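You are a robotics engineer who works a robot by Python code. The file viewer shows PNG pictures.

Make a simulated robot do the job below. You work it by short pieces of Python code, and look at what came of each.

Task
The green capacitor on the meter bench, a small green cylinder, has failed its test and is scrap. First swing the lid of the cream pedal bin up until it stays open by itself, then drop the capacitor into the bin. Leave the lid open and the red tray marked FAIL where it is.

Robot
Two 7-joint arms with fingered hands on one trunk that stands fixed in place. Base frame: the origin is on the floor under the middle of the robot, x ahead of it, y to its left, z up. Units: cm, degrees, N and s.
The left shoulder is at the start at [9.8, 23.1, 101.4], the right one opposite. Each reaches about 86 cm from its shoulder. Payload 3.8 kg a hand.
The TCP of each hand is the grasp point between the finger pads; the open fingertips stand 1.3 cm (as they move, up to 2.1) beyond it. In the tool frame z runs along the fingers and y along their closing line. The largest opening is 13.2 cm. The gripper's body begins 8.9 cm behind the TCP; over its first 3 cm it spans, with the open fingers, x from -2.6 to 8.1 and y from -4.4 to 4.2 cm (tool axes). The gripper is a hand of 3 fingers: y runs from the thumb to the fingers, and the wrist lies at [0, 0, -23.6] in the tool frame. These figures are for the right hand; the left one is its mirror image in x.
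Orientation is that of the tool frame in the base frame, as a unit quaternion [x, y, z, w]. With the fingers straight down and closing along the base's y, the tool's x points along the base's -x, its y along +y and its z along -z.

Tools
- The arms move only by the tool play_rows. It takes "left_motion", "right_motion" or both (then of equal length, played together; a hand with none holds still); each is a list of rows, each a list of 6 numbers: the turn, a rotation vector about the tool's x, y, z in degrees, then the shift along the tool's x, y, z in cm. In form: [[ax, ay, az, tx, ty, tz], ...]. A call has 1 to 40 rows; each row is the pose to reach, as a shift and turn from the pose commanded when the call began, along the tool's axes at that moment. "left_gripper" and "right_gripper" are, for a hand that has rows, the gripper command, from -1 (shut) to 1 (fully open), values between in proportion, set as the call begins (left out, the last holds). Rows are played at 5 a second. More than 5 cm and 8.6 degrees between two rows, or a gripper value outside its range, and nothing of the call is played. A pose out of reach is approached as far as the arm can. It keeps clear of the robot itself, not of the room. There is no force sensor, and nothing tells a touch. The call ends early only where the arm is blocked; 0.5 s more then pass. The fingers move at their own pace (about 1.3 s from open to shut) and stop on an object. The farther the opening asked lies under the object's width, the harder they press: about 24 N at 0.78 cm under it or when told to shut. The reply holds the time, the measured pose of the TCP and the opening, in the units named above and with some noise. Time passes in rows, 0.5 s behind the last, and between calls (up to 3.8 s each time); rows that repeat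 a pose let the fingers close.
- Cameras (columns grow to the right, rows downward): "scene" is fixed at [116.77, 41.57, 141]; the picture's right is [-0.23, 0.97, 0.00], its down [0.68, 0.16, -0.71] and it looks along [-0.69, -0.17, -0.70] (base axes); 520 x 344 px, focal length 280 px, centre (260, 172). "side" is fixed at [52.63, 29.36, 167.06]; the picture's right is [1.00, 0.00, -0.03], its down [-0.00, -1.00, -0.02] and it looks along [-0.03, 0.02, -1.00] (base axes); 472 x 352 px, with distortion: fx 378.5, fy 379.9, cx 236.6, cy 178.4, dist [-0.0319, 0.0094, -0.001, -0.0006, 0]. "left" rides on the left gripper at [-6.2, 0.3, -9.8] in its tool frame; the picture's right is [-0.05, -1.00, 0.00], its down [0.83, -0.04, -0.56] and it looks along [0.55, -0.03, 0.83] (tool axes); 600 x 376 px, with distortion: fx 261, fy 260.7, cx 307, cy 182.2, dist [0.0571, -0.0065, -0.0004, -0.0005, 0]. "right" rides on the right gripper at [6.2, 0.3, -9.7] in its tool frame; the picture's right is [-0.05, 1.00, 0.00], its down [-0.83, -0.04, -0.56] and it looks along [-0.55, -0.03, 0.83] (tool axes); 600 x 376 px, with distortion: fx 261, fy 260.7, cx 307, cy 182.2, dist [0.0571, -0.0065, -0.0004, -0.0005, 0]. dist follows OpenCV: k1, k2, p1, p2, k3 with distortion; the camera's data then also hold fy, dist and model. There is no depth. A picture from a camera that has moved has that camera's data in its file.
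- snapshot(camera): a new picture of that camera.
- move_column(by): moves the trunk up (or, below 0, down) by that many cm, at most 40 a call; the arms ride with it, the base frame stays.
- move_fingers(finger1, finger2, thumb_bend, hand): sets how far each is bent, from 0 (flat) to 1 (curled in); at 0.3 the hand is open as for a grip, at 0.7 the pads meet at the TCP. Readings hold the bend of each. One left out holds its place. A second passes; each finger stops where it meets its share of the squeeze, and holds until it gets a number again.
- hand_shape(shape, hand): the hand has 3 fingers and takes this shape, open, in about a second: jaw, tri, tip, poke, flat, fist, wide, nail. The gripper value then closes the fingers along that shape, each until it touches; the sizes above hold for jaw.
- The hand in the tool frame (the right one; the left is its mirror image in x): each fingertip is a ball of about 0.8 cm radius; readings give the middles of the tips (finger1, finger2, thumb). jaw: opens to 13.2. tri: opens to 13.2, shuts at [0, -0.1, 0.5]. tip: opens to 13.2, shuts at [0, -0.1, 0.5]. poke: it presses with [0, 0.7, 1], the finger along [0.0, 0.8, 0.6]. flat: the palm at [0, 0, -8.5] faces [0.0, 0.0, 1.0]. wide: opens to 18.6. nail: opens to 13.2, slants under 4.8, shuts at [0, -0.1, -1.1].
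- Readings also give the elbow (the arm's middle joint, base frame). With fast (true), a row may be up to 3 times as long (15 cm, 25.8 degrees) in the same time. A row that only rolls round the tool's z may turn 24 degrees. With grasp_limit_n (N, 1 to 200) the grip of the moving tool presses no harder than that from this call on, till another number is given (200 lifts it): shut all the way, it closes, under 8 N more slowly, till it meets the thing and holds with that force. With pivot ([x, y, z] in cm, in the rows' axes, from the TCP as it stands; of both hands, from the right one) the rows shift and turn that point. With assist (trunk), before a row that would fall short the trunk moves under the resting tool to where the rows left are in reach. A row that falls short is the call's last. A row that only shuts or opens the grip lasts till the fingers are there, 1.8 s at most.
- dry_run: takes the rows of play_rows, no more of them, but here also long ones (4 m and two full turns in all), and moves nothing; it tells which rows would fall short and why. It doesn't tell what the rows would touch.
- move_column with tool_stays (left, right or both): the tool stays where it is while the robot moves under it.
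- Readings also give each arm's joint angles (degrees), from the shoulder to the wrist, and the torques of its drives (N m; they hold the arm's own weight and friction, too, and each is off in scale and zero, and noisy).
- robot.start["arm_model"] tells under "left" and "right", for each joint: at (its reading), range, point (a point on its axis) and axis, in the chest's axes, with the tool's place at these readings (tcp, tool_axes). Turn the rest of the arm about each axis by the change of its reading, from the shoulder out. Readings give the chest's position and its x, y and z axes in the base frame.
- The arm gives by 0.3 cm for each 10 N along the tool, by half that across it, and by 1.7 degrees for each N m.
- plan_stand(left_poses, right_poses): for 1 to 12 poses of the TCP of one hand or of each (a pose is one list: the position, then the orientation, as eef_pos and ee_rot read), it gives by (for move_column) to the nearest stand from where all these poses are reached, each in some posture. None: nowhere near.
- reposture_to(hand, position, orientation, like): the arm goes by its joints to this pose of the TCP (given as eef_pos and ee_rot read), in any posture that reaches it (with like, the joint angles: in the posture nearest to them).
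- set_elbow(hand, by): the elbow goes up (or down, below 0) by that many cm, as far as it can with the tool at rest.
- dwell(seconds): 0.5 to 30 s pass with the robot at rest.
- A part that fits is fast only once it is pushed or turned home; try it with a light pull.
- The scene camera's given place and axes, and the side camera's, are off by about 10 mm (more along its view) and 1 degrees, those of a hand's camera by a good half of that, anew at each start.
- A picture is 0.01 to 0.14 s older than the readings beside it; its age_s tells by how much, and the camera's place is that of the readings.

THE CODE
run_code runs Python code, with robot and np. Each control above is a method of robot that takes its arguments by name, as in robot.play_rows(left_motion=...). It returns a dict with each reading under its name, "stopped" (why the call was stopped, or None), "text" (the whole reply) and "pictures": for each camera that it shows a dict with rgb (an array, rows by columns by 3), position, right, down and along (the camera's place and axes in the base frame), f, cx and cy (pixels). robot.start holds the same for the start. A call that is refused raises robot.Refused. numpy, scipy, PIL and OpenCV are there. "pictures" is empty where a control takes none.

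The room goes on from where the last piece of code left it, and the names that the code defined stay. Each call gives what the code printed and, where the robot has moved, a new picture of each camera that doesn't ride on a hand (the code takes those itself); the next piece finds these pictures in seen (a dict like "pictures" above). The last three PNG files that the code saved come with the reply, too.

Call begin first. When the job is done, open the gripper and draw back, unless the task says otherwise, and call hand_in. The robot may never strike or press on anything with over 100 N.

Request:
begin()

```text
The code runs in /workdir/runs/start0.
clock: 0.0
left_eef_pos: [36.27, 24.71, 108.78]
left_ee_rot: [0.0, 1.0, 0.0, 0.001]
left_width: 13.19
left_shape: jaw
left_bend: [0.3, 0.3, 0.3]
left_fingertips: [[-1.21, 7.41, 0.49], [1.18, 7.45, 0.5], [-0.06, -7.43, 0.35]]
left_joint angles: [167.8, 88.2, -85.2, 109.2, -46.1, 115.2, -24.9]
left_joint torques: [7.1, -4.32, 4.58, -2.77, 0.0, 0.09, -0.01]
left_elbow: [23.2, 47.62, 117.8]
right_eef_pos: [43.02, -8.41, 106.92]
right_ee_rot: [0.0, 1.0, 0.0, 0.0]
right_width: 13.17
right_shape: jaw
right_bend: [0.3, 0.3, 0.3]
right_fingertips: [[1.25, 7.45, 0.5], [-1.2, 7.44, 0.46], [-0.01, -7.46, 0.39]]
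right_joint angles: [146.5, 56.5, -62.1, 93.8, 121.4, -115.2, -9.2]
right_joint torques: [19.32, 2.91, 6.7, -2.56, 0.0, 0.07, 0.02]
right_elbow: [36.49, -33.84, 116.56]
trunk travel left (down, up): [-29.3, 18.9]
chest position: [5.61, 0.03, 99.43]
chest axes: [[0.8393, 0.0, -0.5437], [0.0, 1.0, 0.0], [0.5437, 0.0, 0.8393]]
at 0 s; pictures: scene, side
```

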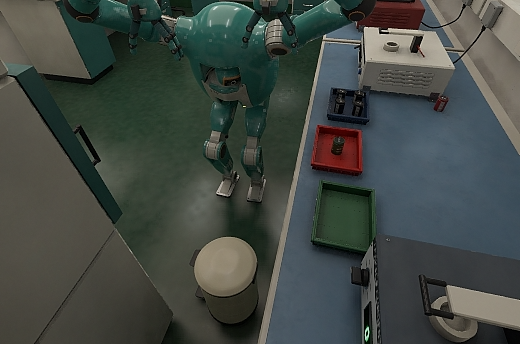

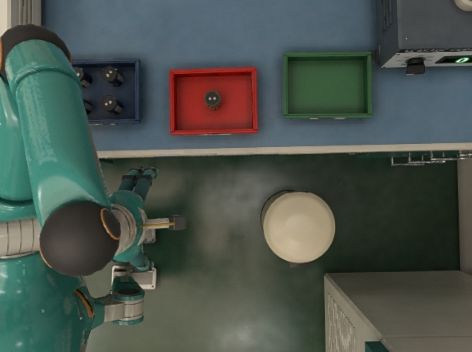

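```python
from PIL import Image
import cv2, json
print(robot.start.keys())
print(robot.start['arm_model'])
def save(p,name,s=2,crop=None):
    im=Image.fromarray(np.asarray(p['rgb']).astype('uint8'))
    if crop: im=im.crop(crop)
    im=im.resize((int(im.width*s),int(im.height*s)),Image.LANCZOS); im.save(name)
P=robot.start['pictures']
for k,v in P.items(): print(k,{a:b for a,b in v.items() if a!='rgb'})
save(P['scene'],'a.png',3)
save(P['side'],'b.png',3)
l=robot.snapshot(camera='left'); r=robot.snapshot(camera='right')
print(l.keys())
L=l['pictures']['left'];R=r['pictures']['right']
Image.fromarray(np.vstack([L['rgb'],R['rgb']])).resize((1200,1504),Image.LANCZOS).save('c.png')
```

```text
dict_keys(['stopped', 'text', 'clock', 'left_eef_pos', 'left_ee_rot', 'left_width', 'left_shape', 'left_bend', 'left_fingertips', 'left_joint angles', 'left_joint torques', 'left_elbow', 'right_eef_pos', 'right_ee_rot', 'right_width', 'right_shape', 'right_bend', 'right_fingertips', 'right_joint angles', 'right_joint torques', 'right_elbow', 'trunk travel left (down, up)', 'chest position', 'chest axes', 'pictures', 'arm_model'])
{'left': {'at': [167.78, 88.22, -85.2, 109.21, -46.13, 115.16, -24.88], 'range': [[-66.0, 170.0], [-23.0, 147.0], [-147.0, 147.0], [2.0, 144.0], [-164.0, 164.0], [-115.0, 115.0], [-172.0, 172.0]], 'point': [[2.0, 17.39, 0.0], [2.43, 23.1, 3.85], [3.1, 30.93, 9.49], [5.0, 47.47, 25.02], [6.15, 41.34, 32.8], [7.93, 24.74, 44.23], [10.93, 24.73, 39.62]], 'axis': [[0.0, -0.9553, -0.2955], [-0.9774, -0.0625, 0.2022], [-0.0688, -0.8096, -0.5829], [0.9907, 0.0134, -0.1356], [-0.0884, 0.8206, -0.5647], [0.7613, 0.4213, 0.493], [-0.5439, 0.0008, 0.8392]], 'slides': [False, False, False, False, False, False, False], 'tcp': [20.79, 24.72, 24.4], 'tool_axes': [[-0.8392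, -0.0006, -0.5439], [0.0, 1.0, -0.001], [0.5439, -0.0008, -0.8392]]}, 'right': {'at': [146.48, 56.49, -62.09, 93.83, 121.41, -115.17, -9.2], 'range': [[-66.0, 170.0], [-23.0, 147.0], [-147.0, 147.0], [2.0, 144.0], [-164.0, 164.0], [-115.0, 115.0], [-172.0, 172.0]], 'point': [[2.0, -17.39, 0.0], [3.13, -23.19, 3.57], [7.26, -27.2, 11.34], [16.66, -33.98, 30.93], [16.87, -26.53, 37.55], [14.65, -8.45, 46.37], [17.64, -8.45, 41.75]], 'axis': [[0.0, -0.9553, 0.2955], [0.8337, -0.1632, -0.5276], [0.4273, -0.4145, 0.8035], [-0.9005, -0.2749, 0.3371], [-0.1095, 0.8933, 0.4359], [0.8286, -0.1602, 0.5365], [0.5436, 0.0002, -0.8394]], 'slides': [False, False, False, False, False, False, False], 'tcp': [27.5, -8.45, 26.53], 'tool_axes': [[-0.8394, 0.0004, -0.5436], [0.0002, 1.0, 0.0004], [0.5436, 0.0002, -0.8394]]}}
scene {'position': array([116.77,  41.57, 141.  ]), 'right': array([-0.2325,  0.9726,  0.    ]), 'down': array([ 0.6824,  0.1631, -0.7125]), 'along': array([-0.693 , -0.1656, -0.7016]), 'f': 280.4, 'cx': 260.0, 'cy': 172.0, 'age_s': 0.042}
right {'position': array([ 36.82,  -8.05, 116.51]), 'right': array([ 5.260e-02,  9.986e-01, -5.000e-04]), 'down': array([ 0.8304, -0.0434,  0.5554]), 'along': array([ 0.5547, -0.0296, -0.8315]), 'f': 261.0, 'cx': 307.0, 'cy': 182.2, 'fy': 260.7, 'dist': array([ 0.0571, -0.0065, -0.0004, -0.0005,  0.    ]), 'model': 'radial', 'age_s': 0.018}
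left {'position': array([ 42.62,  25.02, 118.32]), 'right': array([ 0.0526, -0.9986,  0.0018]), 'down': array([-0.8314, -0.0428,  0.554 ]), 'along': array([-0.5532, -0.0306, -0.8325]), 'f': 261.0, 'cx': 307.0, 'cy': 182.2, 'fy': 260.7, 'dist': array([ 0.0571, -0.0065, -0.0004, -0.0005,  0.    ]), 'model': 'radial', 'age_s': 0.044}
side {'position': array([ 52.63,  29.36, 167.06]), 'right': array([ 0.9996,  0.    , -0.0266]), 'down': array([-5.000e-04, -9.998e-01, -1.750e-02]), 'along': array([-0.0266,  0.0175, -0.9995]), 'f': 378.5, 'cx': 236.6, 'cy': 178.4, 'fy': 379.9, 'dist': array([-0.0319,  0.0094, -0.001 , -0.0006,  0.    ]), 'model': 'radial', 'age_s': 0.025}
dict_keys(['stopped', 'text', 'taken', 'pictures'])
at 0 s; pictures: a.png, b.png, c.png
```

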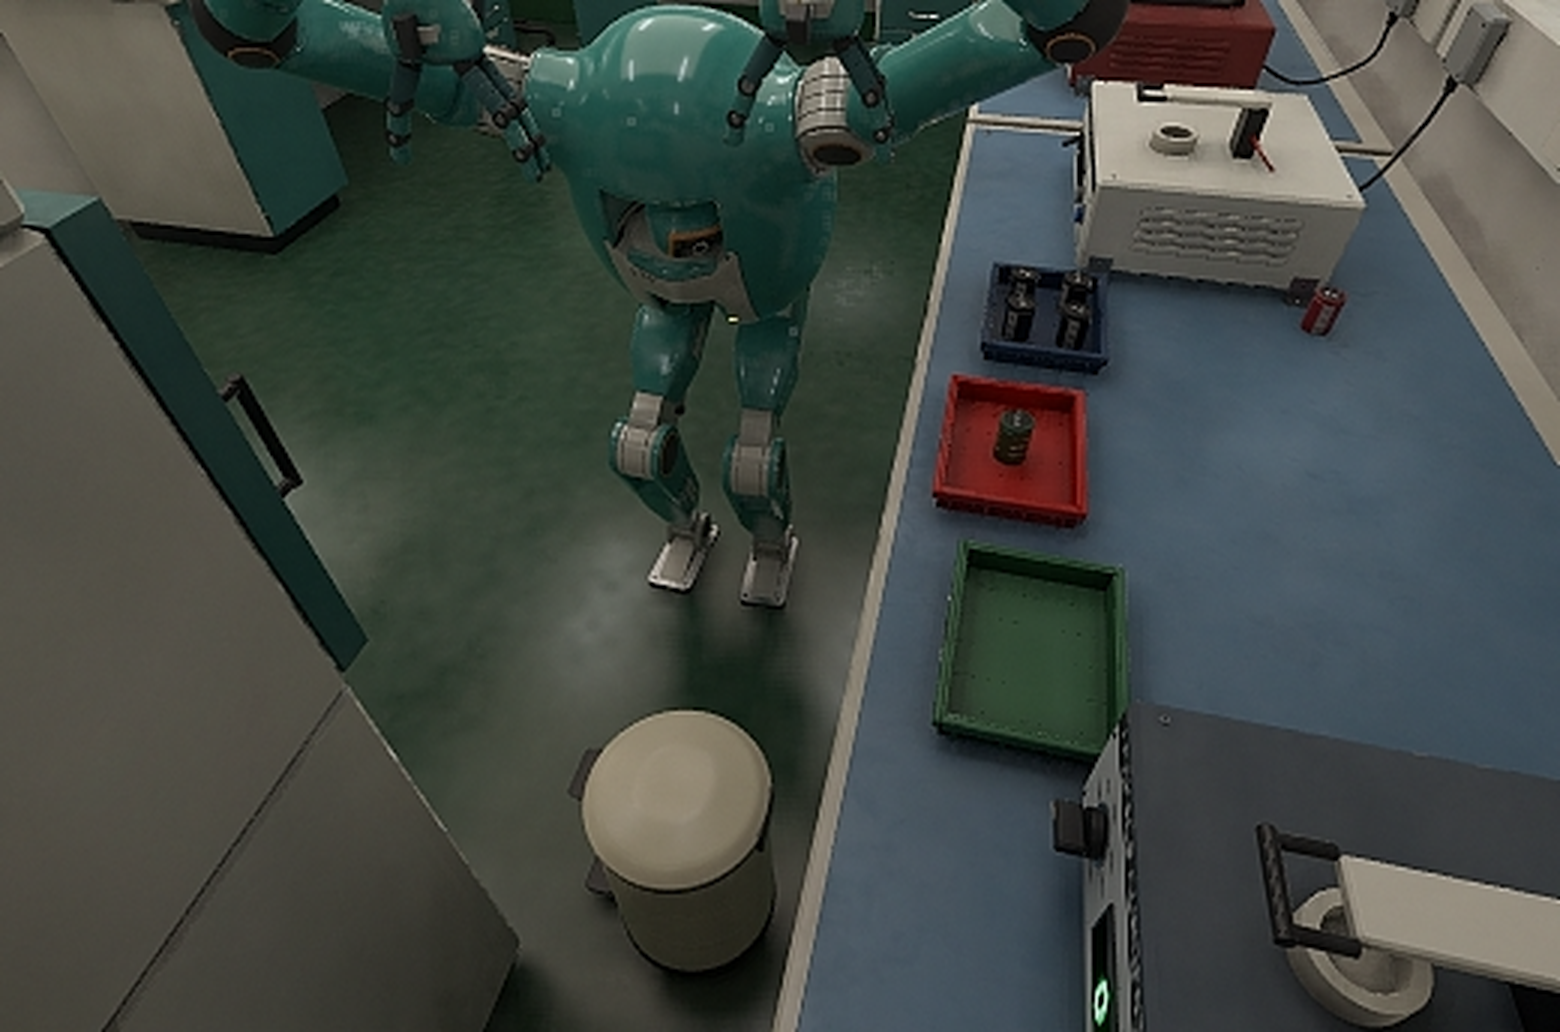

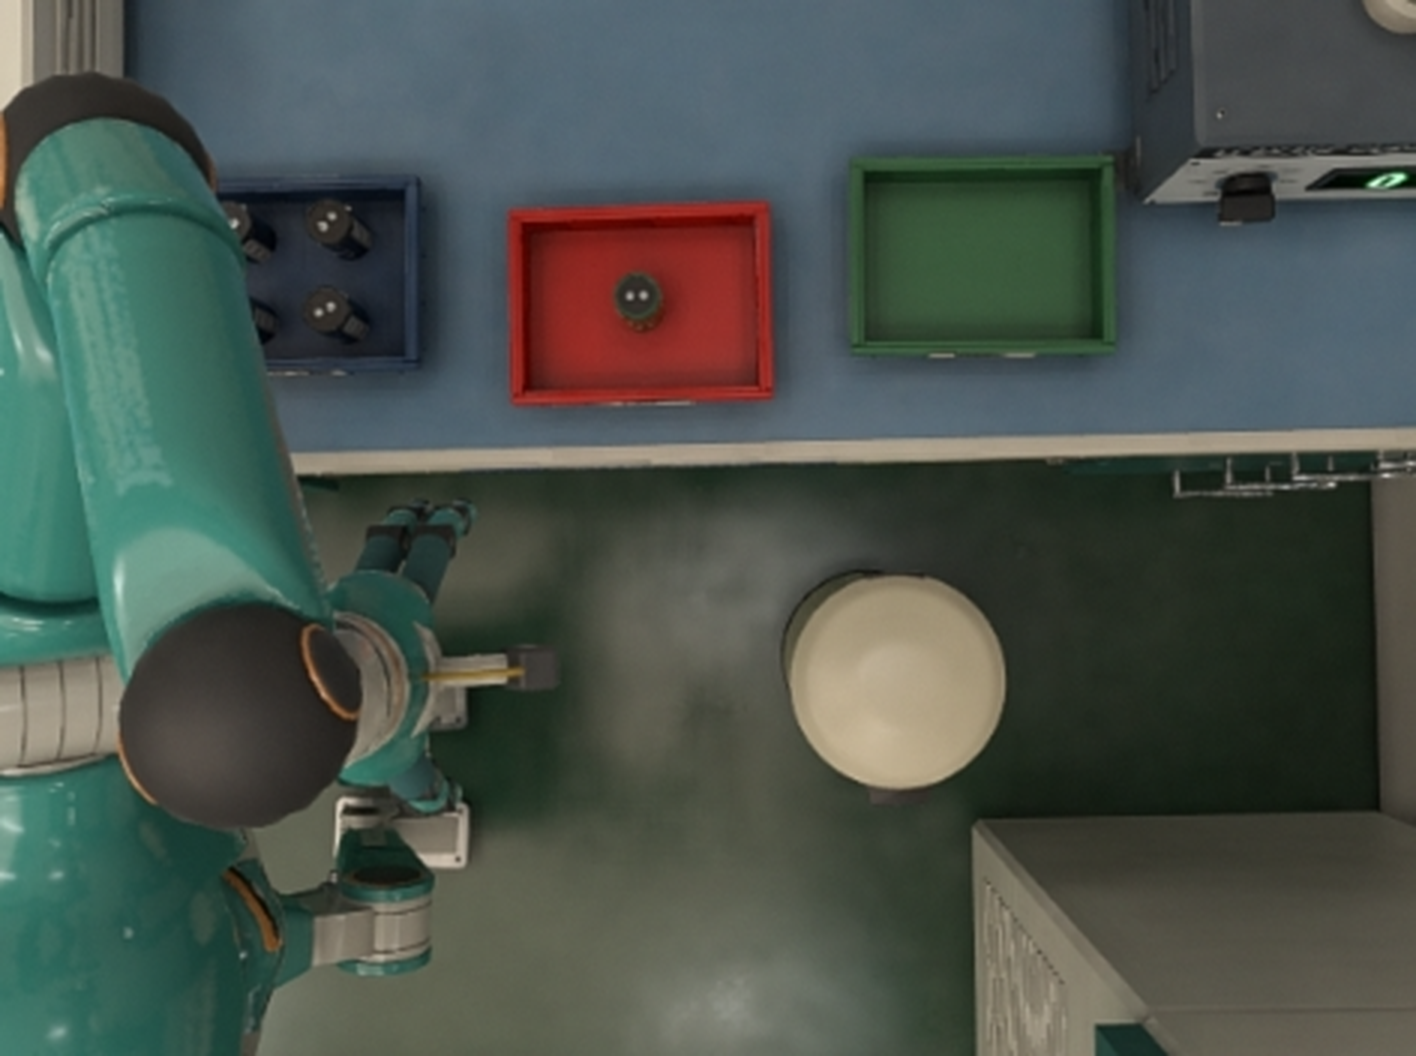

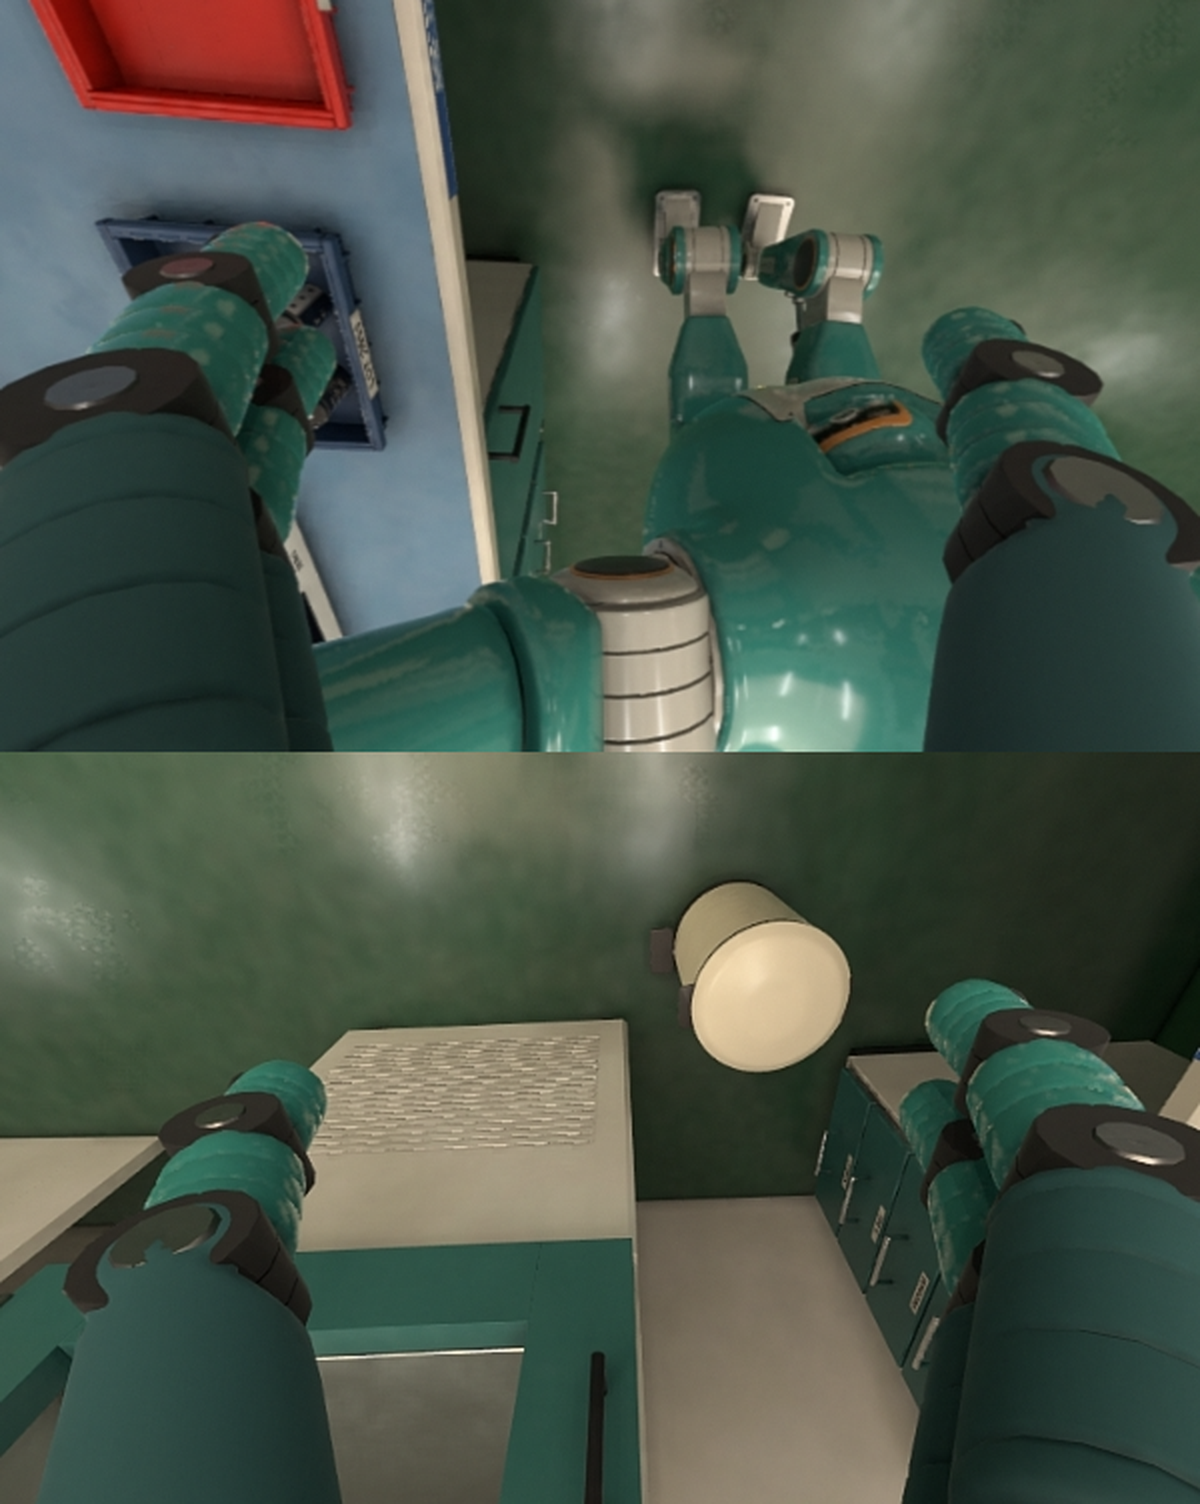

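```python
from scipy.spatial.transform import Rotation as Rot
from scipy.optimize import least_squares
np.set_printoptions(precision=2,suppress=True,linewidth=150)
def KD(p):
    K=np.array([[p['f'],0,p['cx']],[0,p.get('fy',p['f']),p['cy']],[0,0,1.]])
    return K,np.array(p.get('dist',np.zeros(5)),float)
def ray(p,u,v):
    K,D=KD(p)
    x,y=cv2.undistortPoints(np.array([[[u,v]]],float),K,D)[0,0]
    d=x*np.array(p['right'])+y*np.array(p['down'])+np.array(p['along'])
    return np.array(p['position']),d/np.linalg.norm(d)
def onz(p,u,v,z):
    o,d=ray(p,u,v); return o+d*(z-o[2])/d[2]
def proj(p,X):
    X=np.atleast_2d(np.array(X,float))-np.array(p['position'])
    M=np.array([p['right'],p['down'],p['along']]); K,D=KD(p)
    return cv2.projectPoints(X@M.T,np.zeros(3),np.zeros(3),K,D)[0][:,0]
def tri(*obs):
    A=np.zeros((3,3));b=np.zeros(3);rs=[]
    for p,u,v in obs:
        o,d=ray(p,u,v);M=np.eye(3)-np.outer(d,d);A+=M;b+=M@o;rs.append((o,M))
    X=np.linalg.solve(A,b)
    return X,[round(float(np.linalg.norm(M@(X-o))),2) for o,M in rs]
S0=P['scene'];T0=P['side'];R0=R;L0=L
print('lid',tri((S0,677/3,797/3),(T0,898/3,682/3),(R0,771/2,(996-752)/2)))
print('tab',tri((S0,579/3,772/3),(T0,900/3,798/3),(R0,685/2,(1005-752)/2)))
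print('pedal',tri((S0,596/3,878/3),(R0,660/2,(950-752)/2)))
print('cap top',tri((S0,1017/3,419/3),(T0,637/3,295/3)))
print('tray corners',tri((S0,952/3,377/3),(T0,512/3,404/3),(L0,348/2,127/2)),tri((S0,934/3,497/3),(T0,773/3,397/3)),tri((S0,1085/3,390/3),(T0,510/3,211/3),(L0,81/2,106/2)))
print('cab corner',tri((S0,519/3,945/3),(T0,975/3,822/3),(R0,626/2,(1020-752)/2)))
save(S0,'a.png',8,(170,220,290,335))
save(T0,'b.png',8,(240,170,360,285))
save(R0,'c.png',8,(310,55,440,175))
```

```text
lid (array([69.2 , 15.41, 37.06]), [0.99, 1.49, 0.87])
tab (array([69.37,  2.03, 38.05]), [0.9, 1.33, 0.87])
pedal (array([69.66, -0.09,  4.7 ]), [0.0, 0.0])
cap top (array([45.34, 48.4 , 87.92]), [0.84, 0.84])
tray corners (array([35.88, 40.89, 84.98]), [1.4, 0.57, 0.84]) (array([54.96, 41.57, 84.41]), [0.73, 0.73]) (array([35.7 , 55.22, 85.06]), [1.69, 0.77, 0.97])
cab corner (array([83.77, -7.15,  8.89]), [1.35, 1.4, 0.9])
at 0 s; pictures: a.png, b.png, c.png
```

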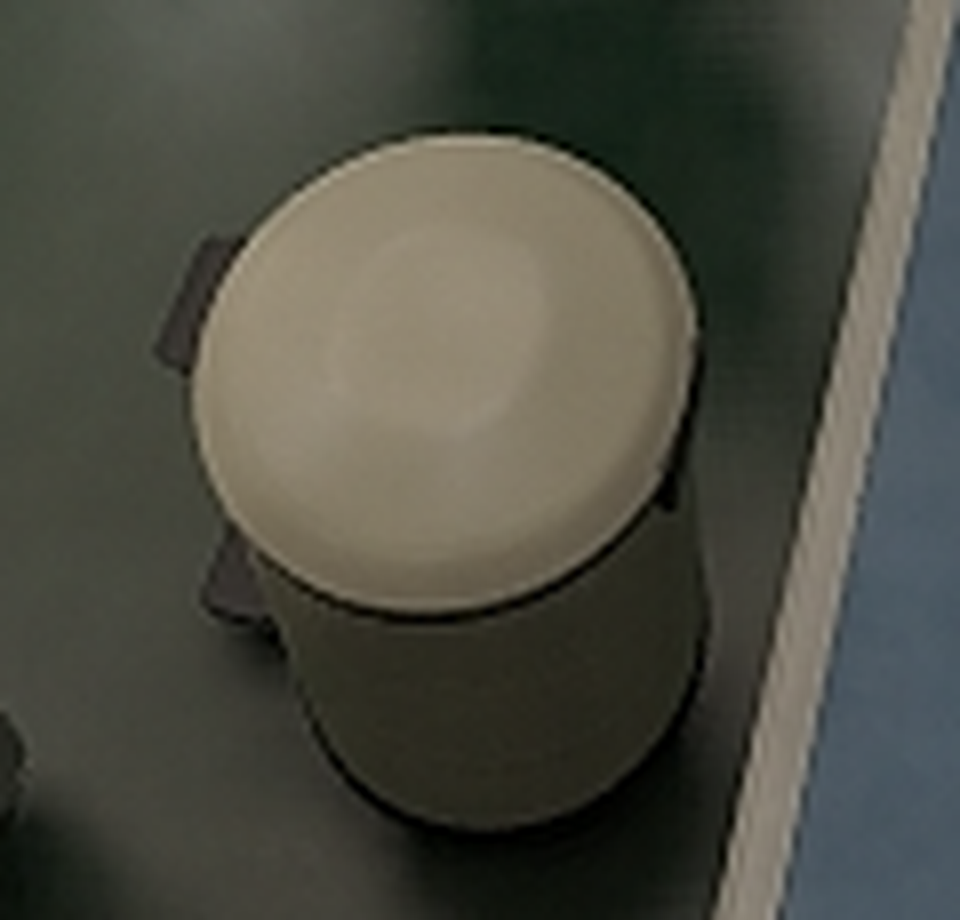

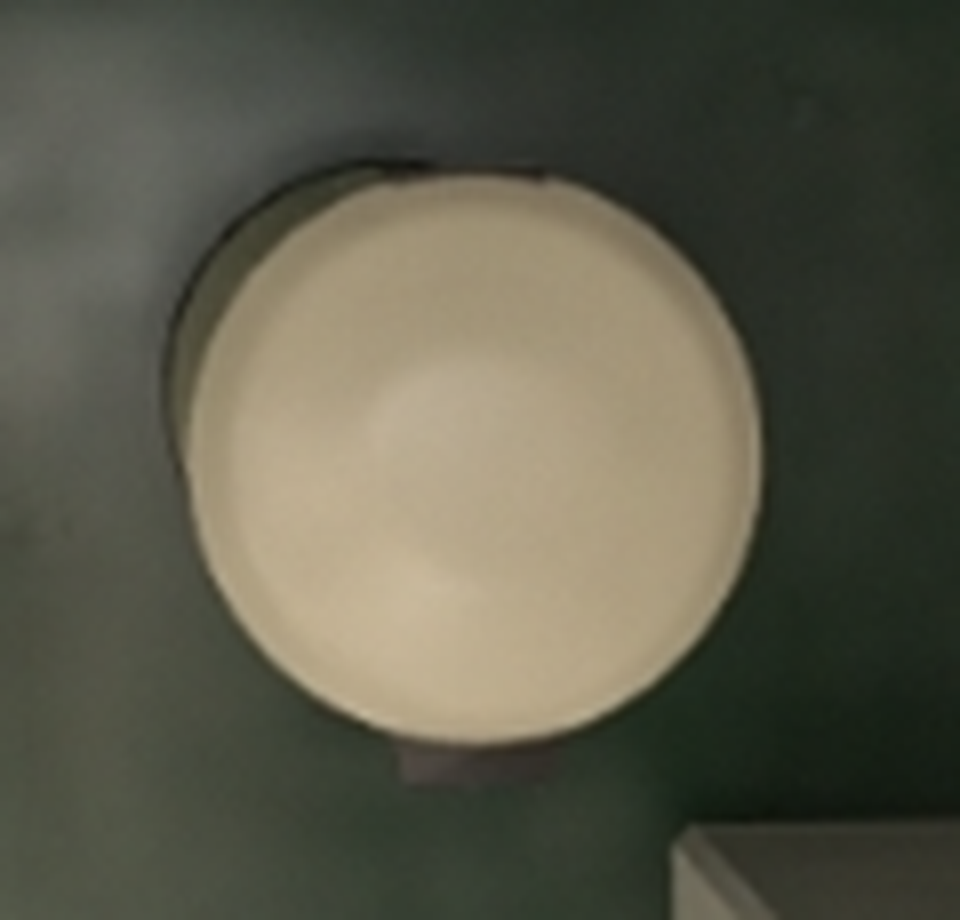

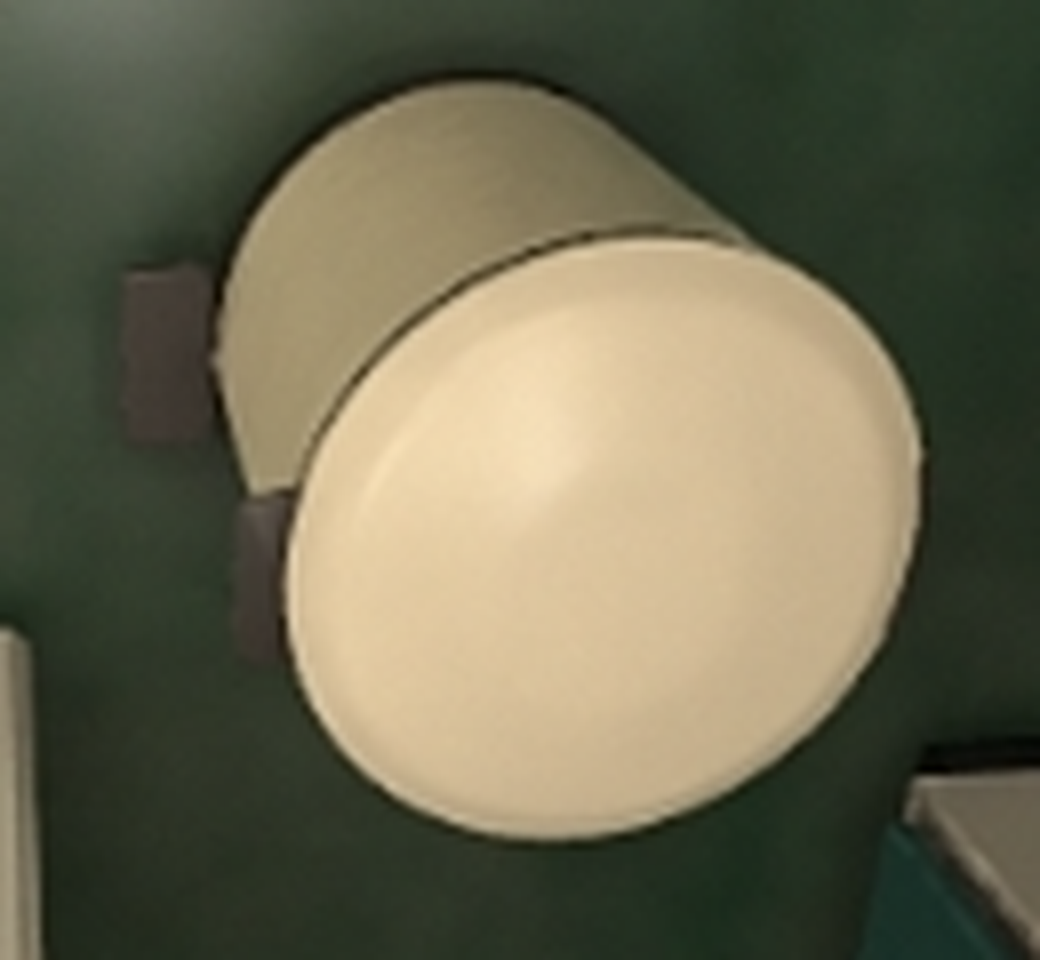

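```python
from scipy.spatial.transform import Slerp
ST=dict(robot.start)
def upd(r):
    for k,v in r.items():
        if k not in('pictures','text'): ST[k]=v
    return r
def pose(h): return np.array(ST[h+'_eef_pos'],float),Rot.from_quat(ST[h+'_ee_rot'])
def RZ(z,y):
    z=np.array(z,float);z/=np.linalg.norm(z);y=np.array(y,float);y=y-z*(y@z);y/=np.linalg.norm(y)
    return Rot.from_matrix(np.column_stack([np.cross(y,z),y,z]))
def mkrows(h,wps,step=3.,astep=6.):
    p0,r0=pose(h);rows=[];p,r=p0,r0
    for q,s in wps:
        q=np.array(q,float); s=r if s is None else s
        rv=(r.inv()*s).as_rotvec()
        n=max(1,int(np.ceil(max(np.linalg.norm(q-p)/step,np.degrees(np.linalg.norm(rv))/astep))))
        for i in range(1,n+1):
            pi=p+(q-p)*i/n;ri=r*Rot.from_rotvec(rv*i/n)
            rows.append([*np.degrees((r0.inv()*ri).as_rotvec()),*r0.inv().apply(pi-p0)])
        p,r=q,s
    return [[float(x) for x in w] for w in rows]
def show(h=None):
    for a in ([h] if h else ['left','right']):
        p,r=pose(a);M=r.as_matrix()
        print(a,'p',p,'y',M[:,1],'z',M[:,2],'w',ST[a+'_width'],'elbow',ST[a+'_elbow'],'q',ST[a+'_joint angles'],'tau',ST[a+'_joint torques'])
    print('chest',ST['chest position'],ST['chest axes'][0],ST['trunk travel left (down, up)'],'stopped',ST['stopped'],'t',ST['clock'])
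def go(h,wps,step=3.,astep=6.,grip=None,hold=0,**kw):
    rows=mkrows(h,wps,step,astep);rows+= [rows[-1]]*hold
    assert len(rows)<=40,len(rows)
    a={h+'_motion':rows}
    if grip is not None:a[h+'_gripper']=grip
    r=upd(robot.play_rows(**a,**kw));show(h);return r
def dry(h,wps,step=4.,astep=8.):
    rows=mkrows(h,wps,step,astep)
    r=robot.dry_run(**{h+'_motion':rows});print(len(rows),r['text']);return r
def snap(c): return robot.snapshot(camera=c)['pictures'][c]
def PQ(p,r): return [float(x) for x in [*p,*r.as_quat()]]
H=np.array([69.3,27.5,36.])
def arc(a,rad=25.5): 
    a=np.radians(a);return H+rad*np.array([0,-np.cos(a),np.sin(a)])
for name,z,y in [('down',[0,0,-1],[0,1,0]),('45',[1,0,-1],[0,1,0]),('horiz',[1,0,0],[0,0,1]),('diag',[1,1,-.5],[0,0,1]),('diag2',[1,1,-1],[0,0,1]),('y',[0.3,1,-.3],[0,0,1])]:
    for A in ([0],[100],[0,30,60,100]):
        r=robot.plan_stand(right_poses=[PQ(arc(a),RZ(z,y)) for a in A]);print(name,A,r['text'])
```

```text
down [0] by: None
down [100] by: None
down [0, 30, 60, 100] by: None
45 [0] by: -20.0
45 [100] by: None
45 [0, 30, 60, 100] by: None
horiz [0] by: -20.0
horiz [100] by: None
horiz [0, 30, 60, 100] by: None
diag [0] by: -20.0
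diag [100] by: -20.0
diag [0, 30, 60, 100] by: -20.0
diag2 [0] by: -20.0
diag2 [100] by: -20.0
diag2 [0, 30, 60, 100] by: -20.0
y [0] by: None
y [100] by: -20.0
y [0, 30, 60, 100] by: None
at 0 s; pictures: scene, side
```

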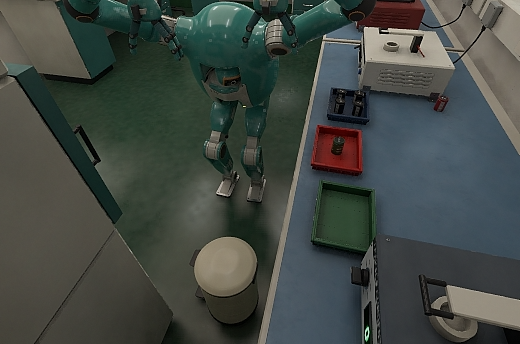

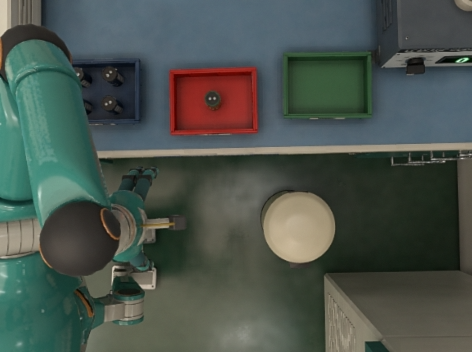

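```python
r=upd(robot.move_column(by=-8)); show(); print(r['text'])
```

```text
left p [37.71 24.66 99.46] y [0. 1. 0.] z [-0.04  0.   -1.  ] w 13.19 elbow [25.82, 47.83, 108.79] q [169.6, 88.8, -84.4, 110.6, -45.8, 115.3, -23.5] tau [6.98, -3.72, 4.67, -2.7, 0.03, 0.11, -0.02]
right p [42.98 -8.53 98.89] y [-0.  1.  0.] z [ 0.  0. -1.] w 13.17 elbow [37.68, -34.0, 108.27] q [151.1, 57.9, -61.5, 97.4, 122.8, -115.0, -5.8] tau [18.31, 2.23, 6.68, -2.72, 0.01, 0.04, 0.02]
chest [7.15, 0.02, 91.89] [0.7937, 0.0, -0.6083] [-21.3, 26.9] stopped None t 2.1
clock: 2.1
left_eef_pos: [37.71, 24.66, 99.46]
left_ee_rot: [0.0, 1.0, 0.0, -0.021]
left_width: 13.19
left_shape: jaw
left_bend: [0.3, 0.3, 0.3]
left_fingertips: [[-1.21, 7.41, 0.49], [1.18, 7.45, 0.5], [-0.06, -7.43, 0.35]]
left_joint angles: [169.6, 88.8, -84.4, 110.6, -45.8, 115.3, -23.5]
left_joint torques: [6.98, -3.72, 4.67, -2.7, 0.03, 0.11, -0.02]
left_elbow: [25.82, 47.83, 108.79]
right_eef_pos: [42.98, -8.53, 98.89]
right_ee_rot: [0.0, 1.0, 0.002, 0.001]
right_width: 13.17
right_shape: jaw
right_bend: [0.3, 0.3, 0.3]
right_fingertips: [[1.25, 7.45, 0.5], [-1.2, 7.44, 0.46], [-0.01, -7.46, 0.39]]
right_joint angles: [151.1, 57.9, -61.5, 97.4, 122.8, -115.0, -5.8]
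right_joint torques: [18.31, 2.23, 6.68, -2.72, 0.01, 0.04, 0.02]
right_elbow: [37.68, -34.0, 108.27]
trunk travel left (down, up): [-21.3, 26.9]
chest position: [7.15, 0.02, 91.89]
chest axes: [[0.7937, 0.0, -0.6083], [0.0, 1.0, 0.0], [0.6083, 0.0, 0.7937]]
the left hand was carried 1.4 cm aside
at 2 s; pictures: scene, side
```

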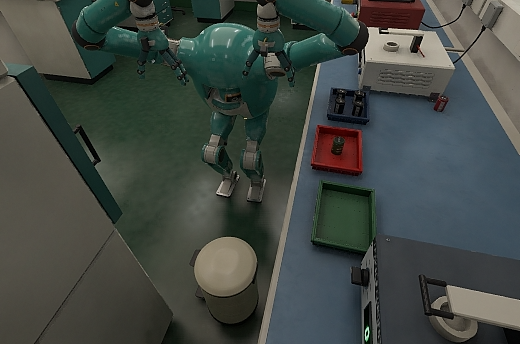

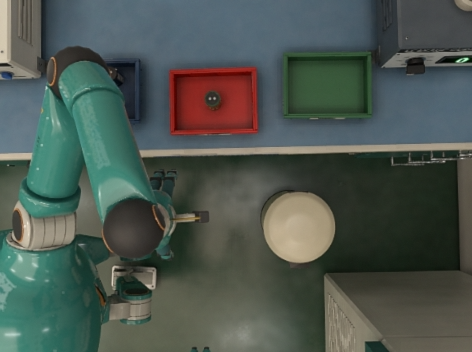

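```python
AM=robot.start['arm_model']
def chest(st=None):
    st=st or ST
    return np.array(st['chest position'],float),np.array(st['chest axes'],float).T
def FK(h,q,ch=None):
    m=AM[h];c,C=ch or chest()
    Rm=np.eye(3);t=np.zeros(3);pts=[]
    for i in range(7):
        p=np.array(m['point'][i]);a=np.array(m['axis'][i]);a=a/np.linalg.norm(a)
        pts.append(Rm@p+t)
        Ri=Rot.from_rotvec(a*np.radians(q[i]-m['at'][i])).as_matrix()
        t=Rm@(p-Ri@p)+t;Rm=Rm@Ri
    tcp=Rm@np.array(m['tcp'])+t;Rt=Rm@np.array(m['tool_axes']).T
    return c+C@tcp,Rot.from_matrix(C@Rt),np.array([c+C@p for p in pts])
for h in('left','right'):
    p,r,pts=FK(h,ST[h+'_joint angles']);print(p,r.as_quat(),'\n',pts)
def chest_at(dz):  # estimate relative to the start
    a=np.arcsin(.5437)+(np.arcsin(.6083)-np.arcsin(.5437))*(-dz/8)
    return np.array([5.61+1.54*(-dz/8),0,99.43+7.54*dz/8]),Rot.from_rotvec([0,a,0]).as_matrix()
def IK(h,p,r,q0,ch=None,elbow=None,we=0.05,wq=0.01):
    lo,hi=np.array(AM[h]['range']).T
    def f(q):
        pp,rr,pts=FK(h,q,ch)
        e=[pp-p,np.degrees((r.inv()*rr).as_rotvec())*.5,(q-q0)*wq]
        if elbow is not None:e.append((pts[3]-elbow)*we)
        return np.concatenate(e)
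    q0=np.array(q0,float)
    s=least_squares(f,np.clip(q0,lo+2.1,hi-2.1),bounds=(lo+2,hi-2))
    pp,rr,pts=FK(h,s.x,ch)
    return s.x,np.linalg.norm(pp-p),np.degrees((r.inv()*rr).magnitude()),pts
for p,z in [([50,47,112],[.7,.2,-.7]),([50,47,120],[.9,.2,-.3]),([45,47,108],[.3,.3,-1]),([45,50,125],[.9,.4,0])]:
    for dz in(-8,-20,-26):
        q,e,a,pts=IK('left',np.array(p,float),RZ(z,[0,1,0]),ST['left_joint angles'],chest_at(dz))
        print(p,dz,q.round(),round(e,1),round(a,1),'sh',pts[1],'el',pts[3],'wr',pts[5])
print('bench edge',[onz(T0,u/3,v/3,80.5) for u,v in[(300,476),(800,462),(1400,450)]])
```

```text
[37.7  24.65 99.37] [ 0.    1.    0.   -0.02] 
 [[  8.74  17.41  90.67]
 [ 11.38  23.12  93.52]
 [ 15.21  31.    97.61]
 [ 25.79  47.68 108.93]
 [ 31.06  41.43 114.64]
 [ 38.7   24.65 122.98]
 [ 38.48  24.65 117.48]]
[43.05 -8.46 98.84] [-0.  1.  0.  0.] 
 [[  8.74 -17.37  90.67]
 [ 11.74 -23.14  92.97]
 [ 19.42 -27.28  97.16]
 [ 37.9  -34.38 108.38]
 [ 41.17 -26.74 113.88]
 [ 43.    -8.51 122.48]
 [ 43.01  -8.5  116.98]]
[50, 47, 112] -8 [168. 105. -71.  97. -97. 108. -66.] 0.0 0.0 sh [11.42 23.1  93.47] el [ 19.45  52.61 104.13] wr [ 33.61  42.3  128.37]
[50, 47, 112] -20 [ 168.   97.  -49.   85. -108.  113.  -76.] 4.3 9.7 sh [13.88 23.1  81.65] el [25.61 50.63 94.02] wr [ 33.47  44.04 122.11]
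[50, 47, 112] -26 [ 168.   93.  -39.   83. -115.  113.  -80.] 7.1 16.0 sh [15.09 23.1  75.73] el [28.53 49.72 88.35] wr [ 33.38  44.68 117.42]
[50, 47, 120] -8 [ 168.  111.  -66.  106. -105.   91.  -61.] 0.0 0.0 sh [11.42 23.1  93.47] el [ 16.73  53.82 102.23] wr [ 28.06  42.11 127.31]
[50, 47, 120] -20 [ 168.   86.  -31.   82. -127.  113.  -79.] 0.7 1.5 sh [13.88 23.1  81.65] el [28.86 47.53 96.74] wr [ 28.26  42.35 126.18]
[50, 47, 120] -26 [ 168.   78.  -17.   80. -142.  113.  -88.] 3.8 7.9 sh [15.09 23.1  75.73] el [33.35 44.7  91.49] wr [ 29.3   42.71 121.05]
[45, 47, 108] -8 [168. 107. -83.  98. -91. 113. -69.] 6.0 11.2 sh [11.42 23.1  93.47] el [ 19.3   52.94 103.28] wr [ 38.24  42.63 124.  ]
[45, 47, 108] -20 [168. 107. -63.  94. -97. 113. -76.] 11.2 24.5 sh [13.88 23.1  81.65] el [22.19 52.92 91.16] wr [ 35.91  44.87 116.48]
[45, 47, 108] -26 [ 168.  106.  -53.   93. -101.  113.  -80.] 13.7 31.0 sh [15.09 23.1  75.73] el [23.89 52.8  85.19] wr [ 34.73  45.71 112.14]
[45, 50, 125] -8 [ 168.  117.  -61.  116. -121.   88.  -51.] 0.0 0.0 sh [11.42 23.1  93.47] el [ 14.21  54.62 100.36] wr [ 23.4   40.39 125.01]
[45, 50, 125] -20 [ 168.   88.  -27.   92. -141.  109.  -76.] 0.1 0.1 sh [13.88 23.1  81.65] el [28.06 48.22 96.37] wr [ 23.43  40.4  124.86]
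[45, 50, 125] -26 [ 168.   73.   -8.   88. -162.  111.  -92.] 3.0 4.7 sh [15.09 23.1  75.73] el [34.57 43.05 92.21] wr [ 24.51  40.59 120.26]
bench edge [array([18.62, 35.44, 80.5 ]), array([57.2 , 36.43, 80.5 ]), array([102.82,  37.27,  80.5 ])]
at 2 s; pictures: none, as the robot has not moved
```

```python
def benchclear(pts,tcp):
    segs=[(pts[1],pts[3],6.),(pts[3],pts[5],5.5),(pts[5],tcp,6.)]
    out=[]
    for a,b,rad in segs:
        X=a+(b-a)*np.linspace(0,1,20)[:,None]
        d1=np.hypot(np.maximum(35.5-X[:,1],0),np.maximum(X[:,2]-81,0))
        d2=np.hypot(np.maximum(40.5-X[:,1],0),np.maximum(X[:,2]-88,0))
        out.append(round(float(min(d1.min(),d2.min())-rad),1))
    return out
for q in ([165,60,-60,100,-46,100,-24],[165,50,-30,90,-90,90,-24],[165,45,-20,80,-120,90,-60],[165,45,-50,80,-60,90,-24],[160,40,-10,85,-90,80,-24],[165,50,-20,80,-160,70,-60]):
    for dz in(-8,-22):
        p,r,pts=FK('left',q,chest_at(dz));print(q,dz,'el',pts[3],'wr',pts[5],'tcp',p,benchclear(pts,p))
```

```text
[165, 60, -60, 100, -46, 100, -24] -8 el [ 33.65  34.88 113.85] wr [ 32.96   9.65 129.88] tcp [ 34.55   2.14 107.53] [11.5, 21.0, 36.6]
[165, 60, -60, 100, -46, 100, -24] -22 el [39.12 34.88 96.79] wr [ 40.65   9.65 112.76] tcp [39.14  2.14 90.4 ] [3.4, 4.9, 28.6]
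[165, 50, -30, 90, -90, 90, -24] -8 el [ 34.22  30.45 115.25] wr [ 24.45  15.06 138.95] tcp [ 37.15  -3.64 132.04] [11.5, 23.5, 51.0]
[165, 50, -30, 90, -90, 90, -24] -22 el [39.88 30.45 98.1 ] wr [ 33.47  15.06 122.92] tcp [ 45.1   -3.64 114.33] [5.0, 8.7, 37.2]
[165, 45, -20, 80, -120, 90, -60] -8 el [ 34.55  28.14 115.56] wr [ 25.97  18.   142.35] tcp [ 44.03   2.81 143.69] [11.5, 24.7, 52.8]
[165, 45, -20, 80, -120, 90, -60] -22 el [40.24 28.14 98.36] wr [ 35.45  18.   126.08] tcp [ 53.52   2.81 124.91] [5.6, 10.6, 38.2]
[165, 45, -50, 80, -60, 90, -24] -8 el [ 35.34  26.98 114.95] wr [ 34.46   5.55 135.79] tcp [ 37.38 -10.01 118.24] [11.5, 24.7, 51.9]
[165, 45, -50, 80, -60, 90, -24] -22 el [40.94 26.98 97.64] wr [ 42.95   5.55 118.41] tcp [ 43.42 -10.01 100.63] [5.8, 11.1, 40.3]
[160, 40, -10, 85, -90, 80, -24] -8 el [ 36.62  26.01 113.59] wr [ 26.11  18.68 140.6 ] tcp [ 29.99  -4.63 140.31] [11.4, 23.9, 50.9]
[160, 40, -10, 85, -90, 80, -24] -22 el [42.03 26.01 96.12] wr [ 35.34  18.68 124.33] tcp [ 39.14  -4.63 123.5 ] [5.9, 11.1, 36.4]
[165, 50, -20, 80, -160, 70, -60] -8 el [ 33.96  30.88 115.37] wr [ 25.87  21.62 142.62] tcp [ 43.52  19.36 158.18] [11.5, 23.5, 51.8]
[165, 50, -20, 80, -160, 70, -60] -22 el [39.64 30.88 98.25] wr [ 35.38  21.62 126.36] tcp [ 55.01  19.36 139.33] [4.9, 8.6, 36.8]
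at 2 s; pictures: none, as the robot has not moved
```

```python
TH=np.array([0,-7.46,.39])
rng=np.random.default_rng(0)
for z in ([1,1,-.4],[.8,1,-.3]):
  for yy in ([0,0,1],):
    r=RZ(z,yy)
    for seed in ([90,30,-20,40,0,0,0],[90,30,-20,40,90,-40,0],[90,30,-20,40,-90,40,0],[90,30,-20,40,120,-40,-90]):
        q=np.array(seed,float);print(z,yy,seed)
        for a,rad in[(0,26),(30,24),(60,23),(90,22),(105,22)]:
            p=arc(a,rad)-r.apply(TH)+[0,0,-1]
            q,e,an,pts=IK('right',p,r,q,chest_at(-21))
            print('  ',a,q.round(),round(e,1),round(an,1),'el',pts[3],'wr',pts[5],'tcp',p)
```

```text
[1, 1, -0.4] [0, 0, 1] [90, 30, -20, 40, 0, 0, 0]
   0 [ 75.  36. -44.  80.  27. -10.  16.] 0.0 0.0 el [ 33.17 -33.76  54.15] wr [ 54.38 -13.4   48.71] tcp [70.47  2.67 42.28]
   30 [ 82.  34. -39.  93.  24. -31.  22.] 0.0 0.0 el [ 36.24 -31.51  56.09] wr [54.4  -8.2  60.71] tcp [70.47  7.89 54.28]
   60 [ 94.  22. -39.  89.  19. -43.  26.] 0.0 0.0 el [ 39.95 -23.24  58.94] wr [54.39  1.08 68.64] tcp [70.47 17.17 62.2 ]
   90 [105.   6. -40.  68.  11. -40.  29.] 0.0 0.0 el [ 40.31 -12.61  62.87] wr [54.38 12.58 70.73] tcp [70.47 28.67 64.28]
   105 [111.  -4. -40.  51.   6. -33.  32.] 0.0 0.0 el [39.04 -7.06 65.87] wr [54.38 18.27 69.98] tcp [70.47 34.36 63.53]
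[1, 1, -0.4] [0, 0, 1] [90, 30, -20, 40, 90, -40, 0]
   0 [ 69.  27. -28.  80.  52. -18. -23.] 0.0 0.0 el [ 30.04 -30.61  50.89] wr [ 54.42 -13.43  48.71] tcp [70.47  2.67 42.28]
   30 [ 74.  19. -19.  93.  32. -40.  -7.] 0.0 0.0 el [ 31.93 -25.56  51.32] wr [54.4  -8.21 60.71] tcp [70.47  7.89 54.28]
   60 [ 86.   7. -20.  89.  19. -49.   1.] 0.0 0.0 el [ 35.3  -17.29  54.76] wr [54.39  1.08 68.64] tcp [70.47 17.17 62.2 ]
   90 [ 98.  -6. -21.  68.   7. -43.   8.] 0.0 0.0 el [36.12 -8.57 60.06] wr [54.38 12.57 70.72] tcp [70.47 28.67 64.28]
   105 [106. -12. -20.  51.   1. -34.  13.] 0.0 0.0 el [35.91 -4.47 63.97] wr [54.38 18.27 69.98] tcp [70.47 34.36 63.53]
[1, 1, -0.4] [0, 0, 1] [90, 30, -20, 40, -90, 40, 0]
   0 [  66.   -6.   18.   79. -133.   48.  113.] 0.0 0.1 el [ 24.56 -15.17  48.71] wr [ 54.42 -13.44  48.64] tcp [70.47  2.67 42.28]
   30 [  73.  -15.   16.   93. -153.   58.  131.] 0.0 0.0 el [26.   -9.89 51.47] wr [54.39 -8.2  60.7 ] tcp [70.47  7.89 54.28]
   60 [  84.   -1.  -11.   88. -162.   52.  169.] 0.1 0.4 el [ 33.05 -13.89  54.  ] wr [54.53  0.93 68.6 ] tcp [70.47 17.17 62.2 ]
   90 [  98.   -8.  -12.   65. -162.   41.  170.] 1.0 5.2 el [35.75 -8.05 60.05] wr [56.76 10.67 70.15] tcp [70.47 28.67 64.28]
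   105 [ 108.  -13.  -11.   45. -162.   29.  170.] 1.4 6.0 el [36.48 -4.4  64.94] wr [57.46 16.47 69.27] tcp [70.47 34.36 63.53]
[1, 1, -0.4] [0, 0, 1] [90, 30, -20, 40, 120, -40, -90]
   0 [ 65.  12.  -6.  79.  55. -32. -48.] 0.0 0.1 el [ 26.43 -23.92  48.19] wr [ 54.44 -13.46  48.65] tcp [70.47  2.67 42.28]
   30 [ 71.   3.  -3.  93.  31. -49. -28.] 0.0 0.0 el [ 28.48 -18.3   49.72] wr [54.4  -8.21 60.7 ] tcp [70.47  7.89 54.28]
   60 [ 83.  -7.  -5.  88.  16. -54. -18.] 0.0 0.0 el [ 31.32 -11.07  54.  ] wr [54.39  1.08 68.63] tcp [70.47 17.17 62.2 ]
   90 [ 96. -17.  -5.  68.   3. -44. -10.] 0.0 0.0 el [32.51 -4.61 59.76] wr [54.38 12.57 70.72] tcp [70.47 28.67 64.28]
   105 [104. -20.  -2.  50.  -3. -33.  -3.] 0.0 0.0 el [33.25 -1.96 63.77] wr [54.38 18.27 69.98] tcp [70.47 34.36 63.53]
[0.8, 1, -0.3] [0, 0, 1] [90, 30, -20, 40, 0, 0, 0]
   0 [ 82.  42. -57.  76.  24.   3.  29.] 0.0 0.1 el [ 35.78 -35.47  57.43] wr [ 55.73 -15.42  47.73] tcp [70.13  2.53 42.35]
   30 [ 90.  44. -53.  91.  26. -17.  32.] 0.0 0.0 el [ 38.8  -34.83  60.75] wr [ 55.76 -10.23  59.74] tcp [70.13  7.75 54.35]
   60 [101.  33. -52.  88.  25. -30.  35.] 0.0 0.0 el [ 42.41 -27.33  63.17] wr [55.75 -0.94 67.66] tcp [70.13 17.03 62.27]
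   90 [110.  14. -52.  69.  20. -30.  36.] 0.0 0.0 el [ 42.85 -16.08  65.44] wr [55.74 10.55 69.75] tcp [70.13 28.53 64.35]
   105 [114.   4. -53.  53.  18. -25.  36.] 0.0 0.0 el [41.34 -9.9  67.25] wr [55.74 16.25 69.  ] tcp [70.13 34.23 63.6 ]
[0.8, 1, -0.3] [0, 0, 1] [90, 30, -20, 40, 90, -40, 0]
   0 [ 70.  28. -26.  76.  85. -20. -57.] 0.0 0.1 el [ 30.44 -30.99  51.24] wr [ 55.74 -15.41  47.8 ] tcp [70.13  2.53 42.35]
   30 [ 74.  19. -16.  90.  48. -38. -25.] 0.0 0.1 el [ 31.72 -25.82  51.19] wr [ 55.78 -10.25  59.72] tcp [70.13  7.75 54.35]
   60 [ 85.   7. -16.  88.  31. -46. -13.] 0.0 0.0 el [ 34.88 -17.67  54.29] wr [55.76 -0.95 67.66] tcp [70.13 17.03 62.27]
   90 [ 96.  -5. -17.  68.  20. -40.  -8.] 0.0 0.0 el [35.87 -9.19 59.29] wr [55.75 10.55 69.75] tcp [70.13 28.53 64.35]
   105 [104. -11. -16.  52.  16. -31.  -6.] 0.0 0.0 el [35.92 -5.32 62.96] wr [55.74 16.25 69.  ] tcp [70.13 34.23 63.6 ]
[0.8, 1, -0.3] [0, 0, 1] [90, 30, -20, 40, -90, 40, 0]
   0 [  66.    9.    1.   75. -112.   41.  113.] 0.1 0.1 el [ 26.78 -22.7   48.37] wr [ 55.79 -15.47  47.66] tcp [70.13  2.53 42.35]
   30 [  72.    2.    2.   90. -136.   51.  138.] 0.0 0.0 el [ 28.67 -18.17  49.85] wr [ 55.76 -10.23  59.73] tcp [70.13  7.75 54.35]
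   60 [  83.   -7.   -0.   87. -153.   54.  150.] 0.0 0.0 el [ 31.36 -11.38  53.86] wr [55.75 -0.94 67.66] tcp [70.13 17.03 62.27]
   90 [  95.  -11.   -9.   68. -162.   42.  163.] 0.0 0.1 el [34.13 -7.13 59.06] wr [55.78 10.52 69.73] tcp [70.13 28.53 64.35]
   105 [ 104.  -12.  -14.   51. -162.   30.  170.] 0.2 0.8 el [35.79 -5.09 63.04] wr [56.15 16.01 68.91] tcp [70.13 34.23 63.6 ]
[0.8, 1, -0.3] [0, 0, 1] [90, 30, -20, 40, 120, -40, -90]
   0 [ 78.  39. -49.  76. 122.  -5. -75.] 0.0 0.1 el [ 34.41 -34.78  55.7 ] wr [ 55.79 -15.47  47.68] tcp [70.13  2.53 42.35]
   30 [107.  51. -79.  91. 156.  16. -79.] 0.0 0.1 el [ 42.54 -35.55  68.57] wr [ 55.77 -10.24  59.7 ] tcp [70.13  7.75 54.35]
   60 [ 134.   40. -103.   89.  162.   27.  -60.] 0.0 0.1 el [ 46.64 -26.62  79.97] wr [55.77 -0.97 67.61] tcp [70.13 17.03 62.27]
   90 [ 152.   14. -128.   69.  162.   28.  -26.] 0.1 0.3 el [ 43.84 -11.32  86.27] wr [55.88 10.45 69.67] tcp [70.13 28.53 64.35]
   105 [ 154.   -2. -143.   52.  162.   23.   -5.] 0.1 0.4 el [40.05 -3.96 84.4 ] wr [55.96 16.12 68.98] tcp [70.13 34.23 63.6 ]
at 2 s; pictures: none, as the robot has not moved
```

```python
rV=RZ([.8,1,-.7],[0,0,1]);pV=np.array([56.,-10,60])
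q,e,an,pts=IK('right',pV,rV,[80,35,-40,85,25,-20,15]);print(q,e,an,pts)
r=upd(robot.reposture_to(hand='right',position=pV.tolist(),orientation=rV.as_quat().tolist(),like=q.tolist()));show()
R1=snap('right');save(R1,'a.png',2.5)
```

```text
[ 60.71  69.64 -46.05 116.87  41.92 -20.54  20.74] 0.013189853244716304 0.014134449374603019 [[  8.74 -17.37  90.67]
 [ 10.75 -23.97  90.38]
 [ 14.53 -32.14  86.87]
 [ 25.66 -49.7   77.59]
 [ 32.63 -43.23  74.6 ]
 [ 43.05 -26.18  71.33]
 [ 46.06 -22.41  68.69]]
left p [37.68 24.67 99.47] y [0. 1. 0.] z [-0.04  0.   -1.  ] w 13.19 elbow [25.82, 47.83, 108.79] q [169.7, 88.9, -84.6, 110.7, -45.8, 115.3, -23.5] tau [7.7, -4.44, 4.8, -2.74, 0.05, 0.14, -0.02]
right p [55.93 -9.94 59.97] y [0.3  0.38 0.88] z [ 0.55  0.68 -0.48] w 13.18 elbow [25.72, -49.66, 77.75] q [60.8, 69.6, -46.2, 116.9, 41.4, -20.7, 21.0] tau [12.88, 12.2, 8.69, 2.38, -0.17, 0.82, 0.06]
chest [7.13, 0.02, 91.92] [0.794, 0.0, -0.6079] [-21.3, 26.9] stopped None t 5.9
at 6 s; pictures: scene, side, a.png
```

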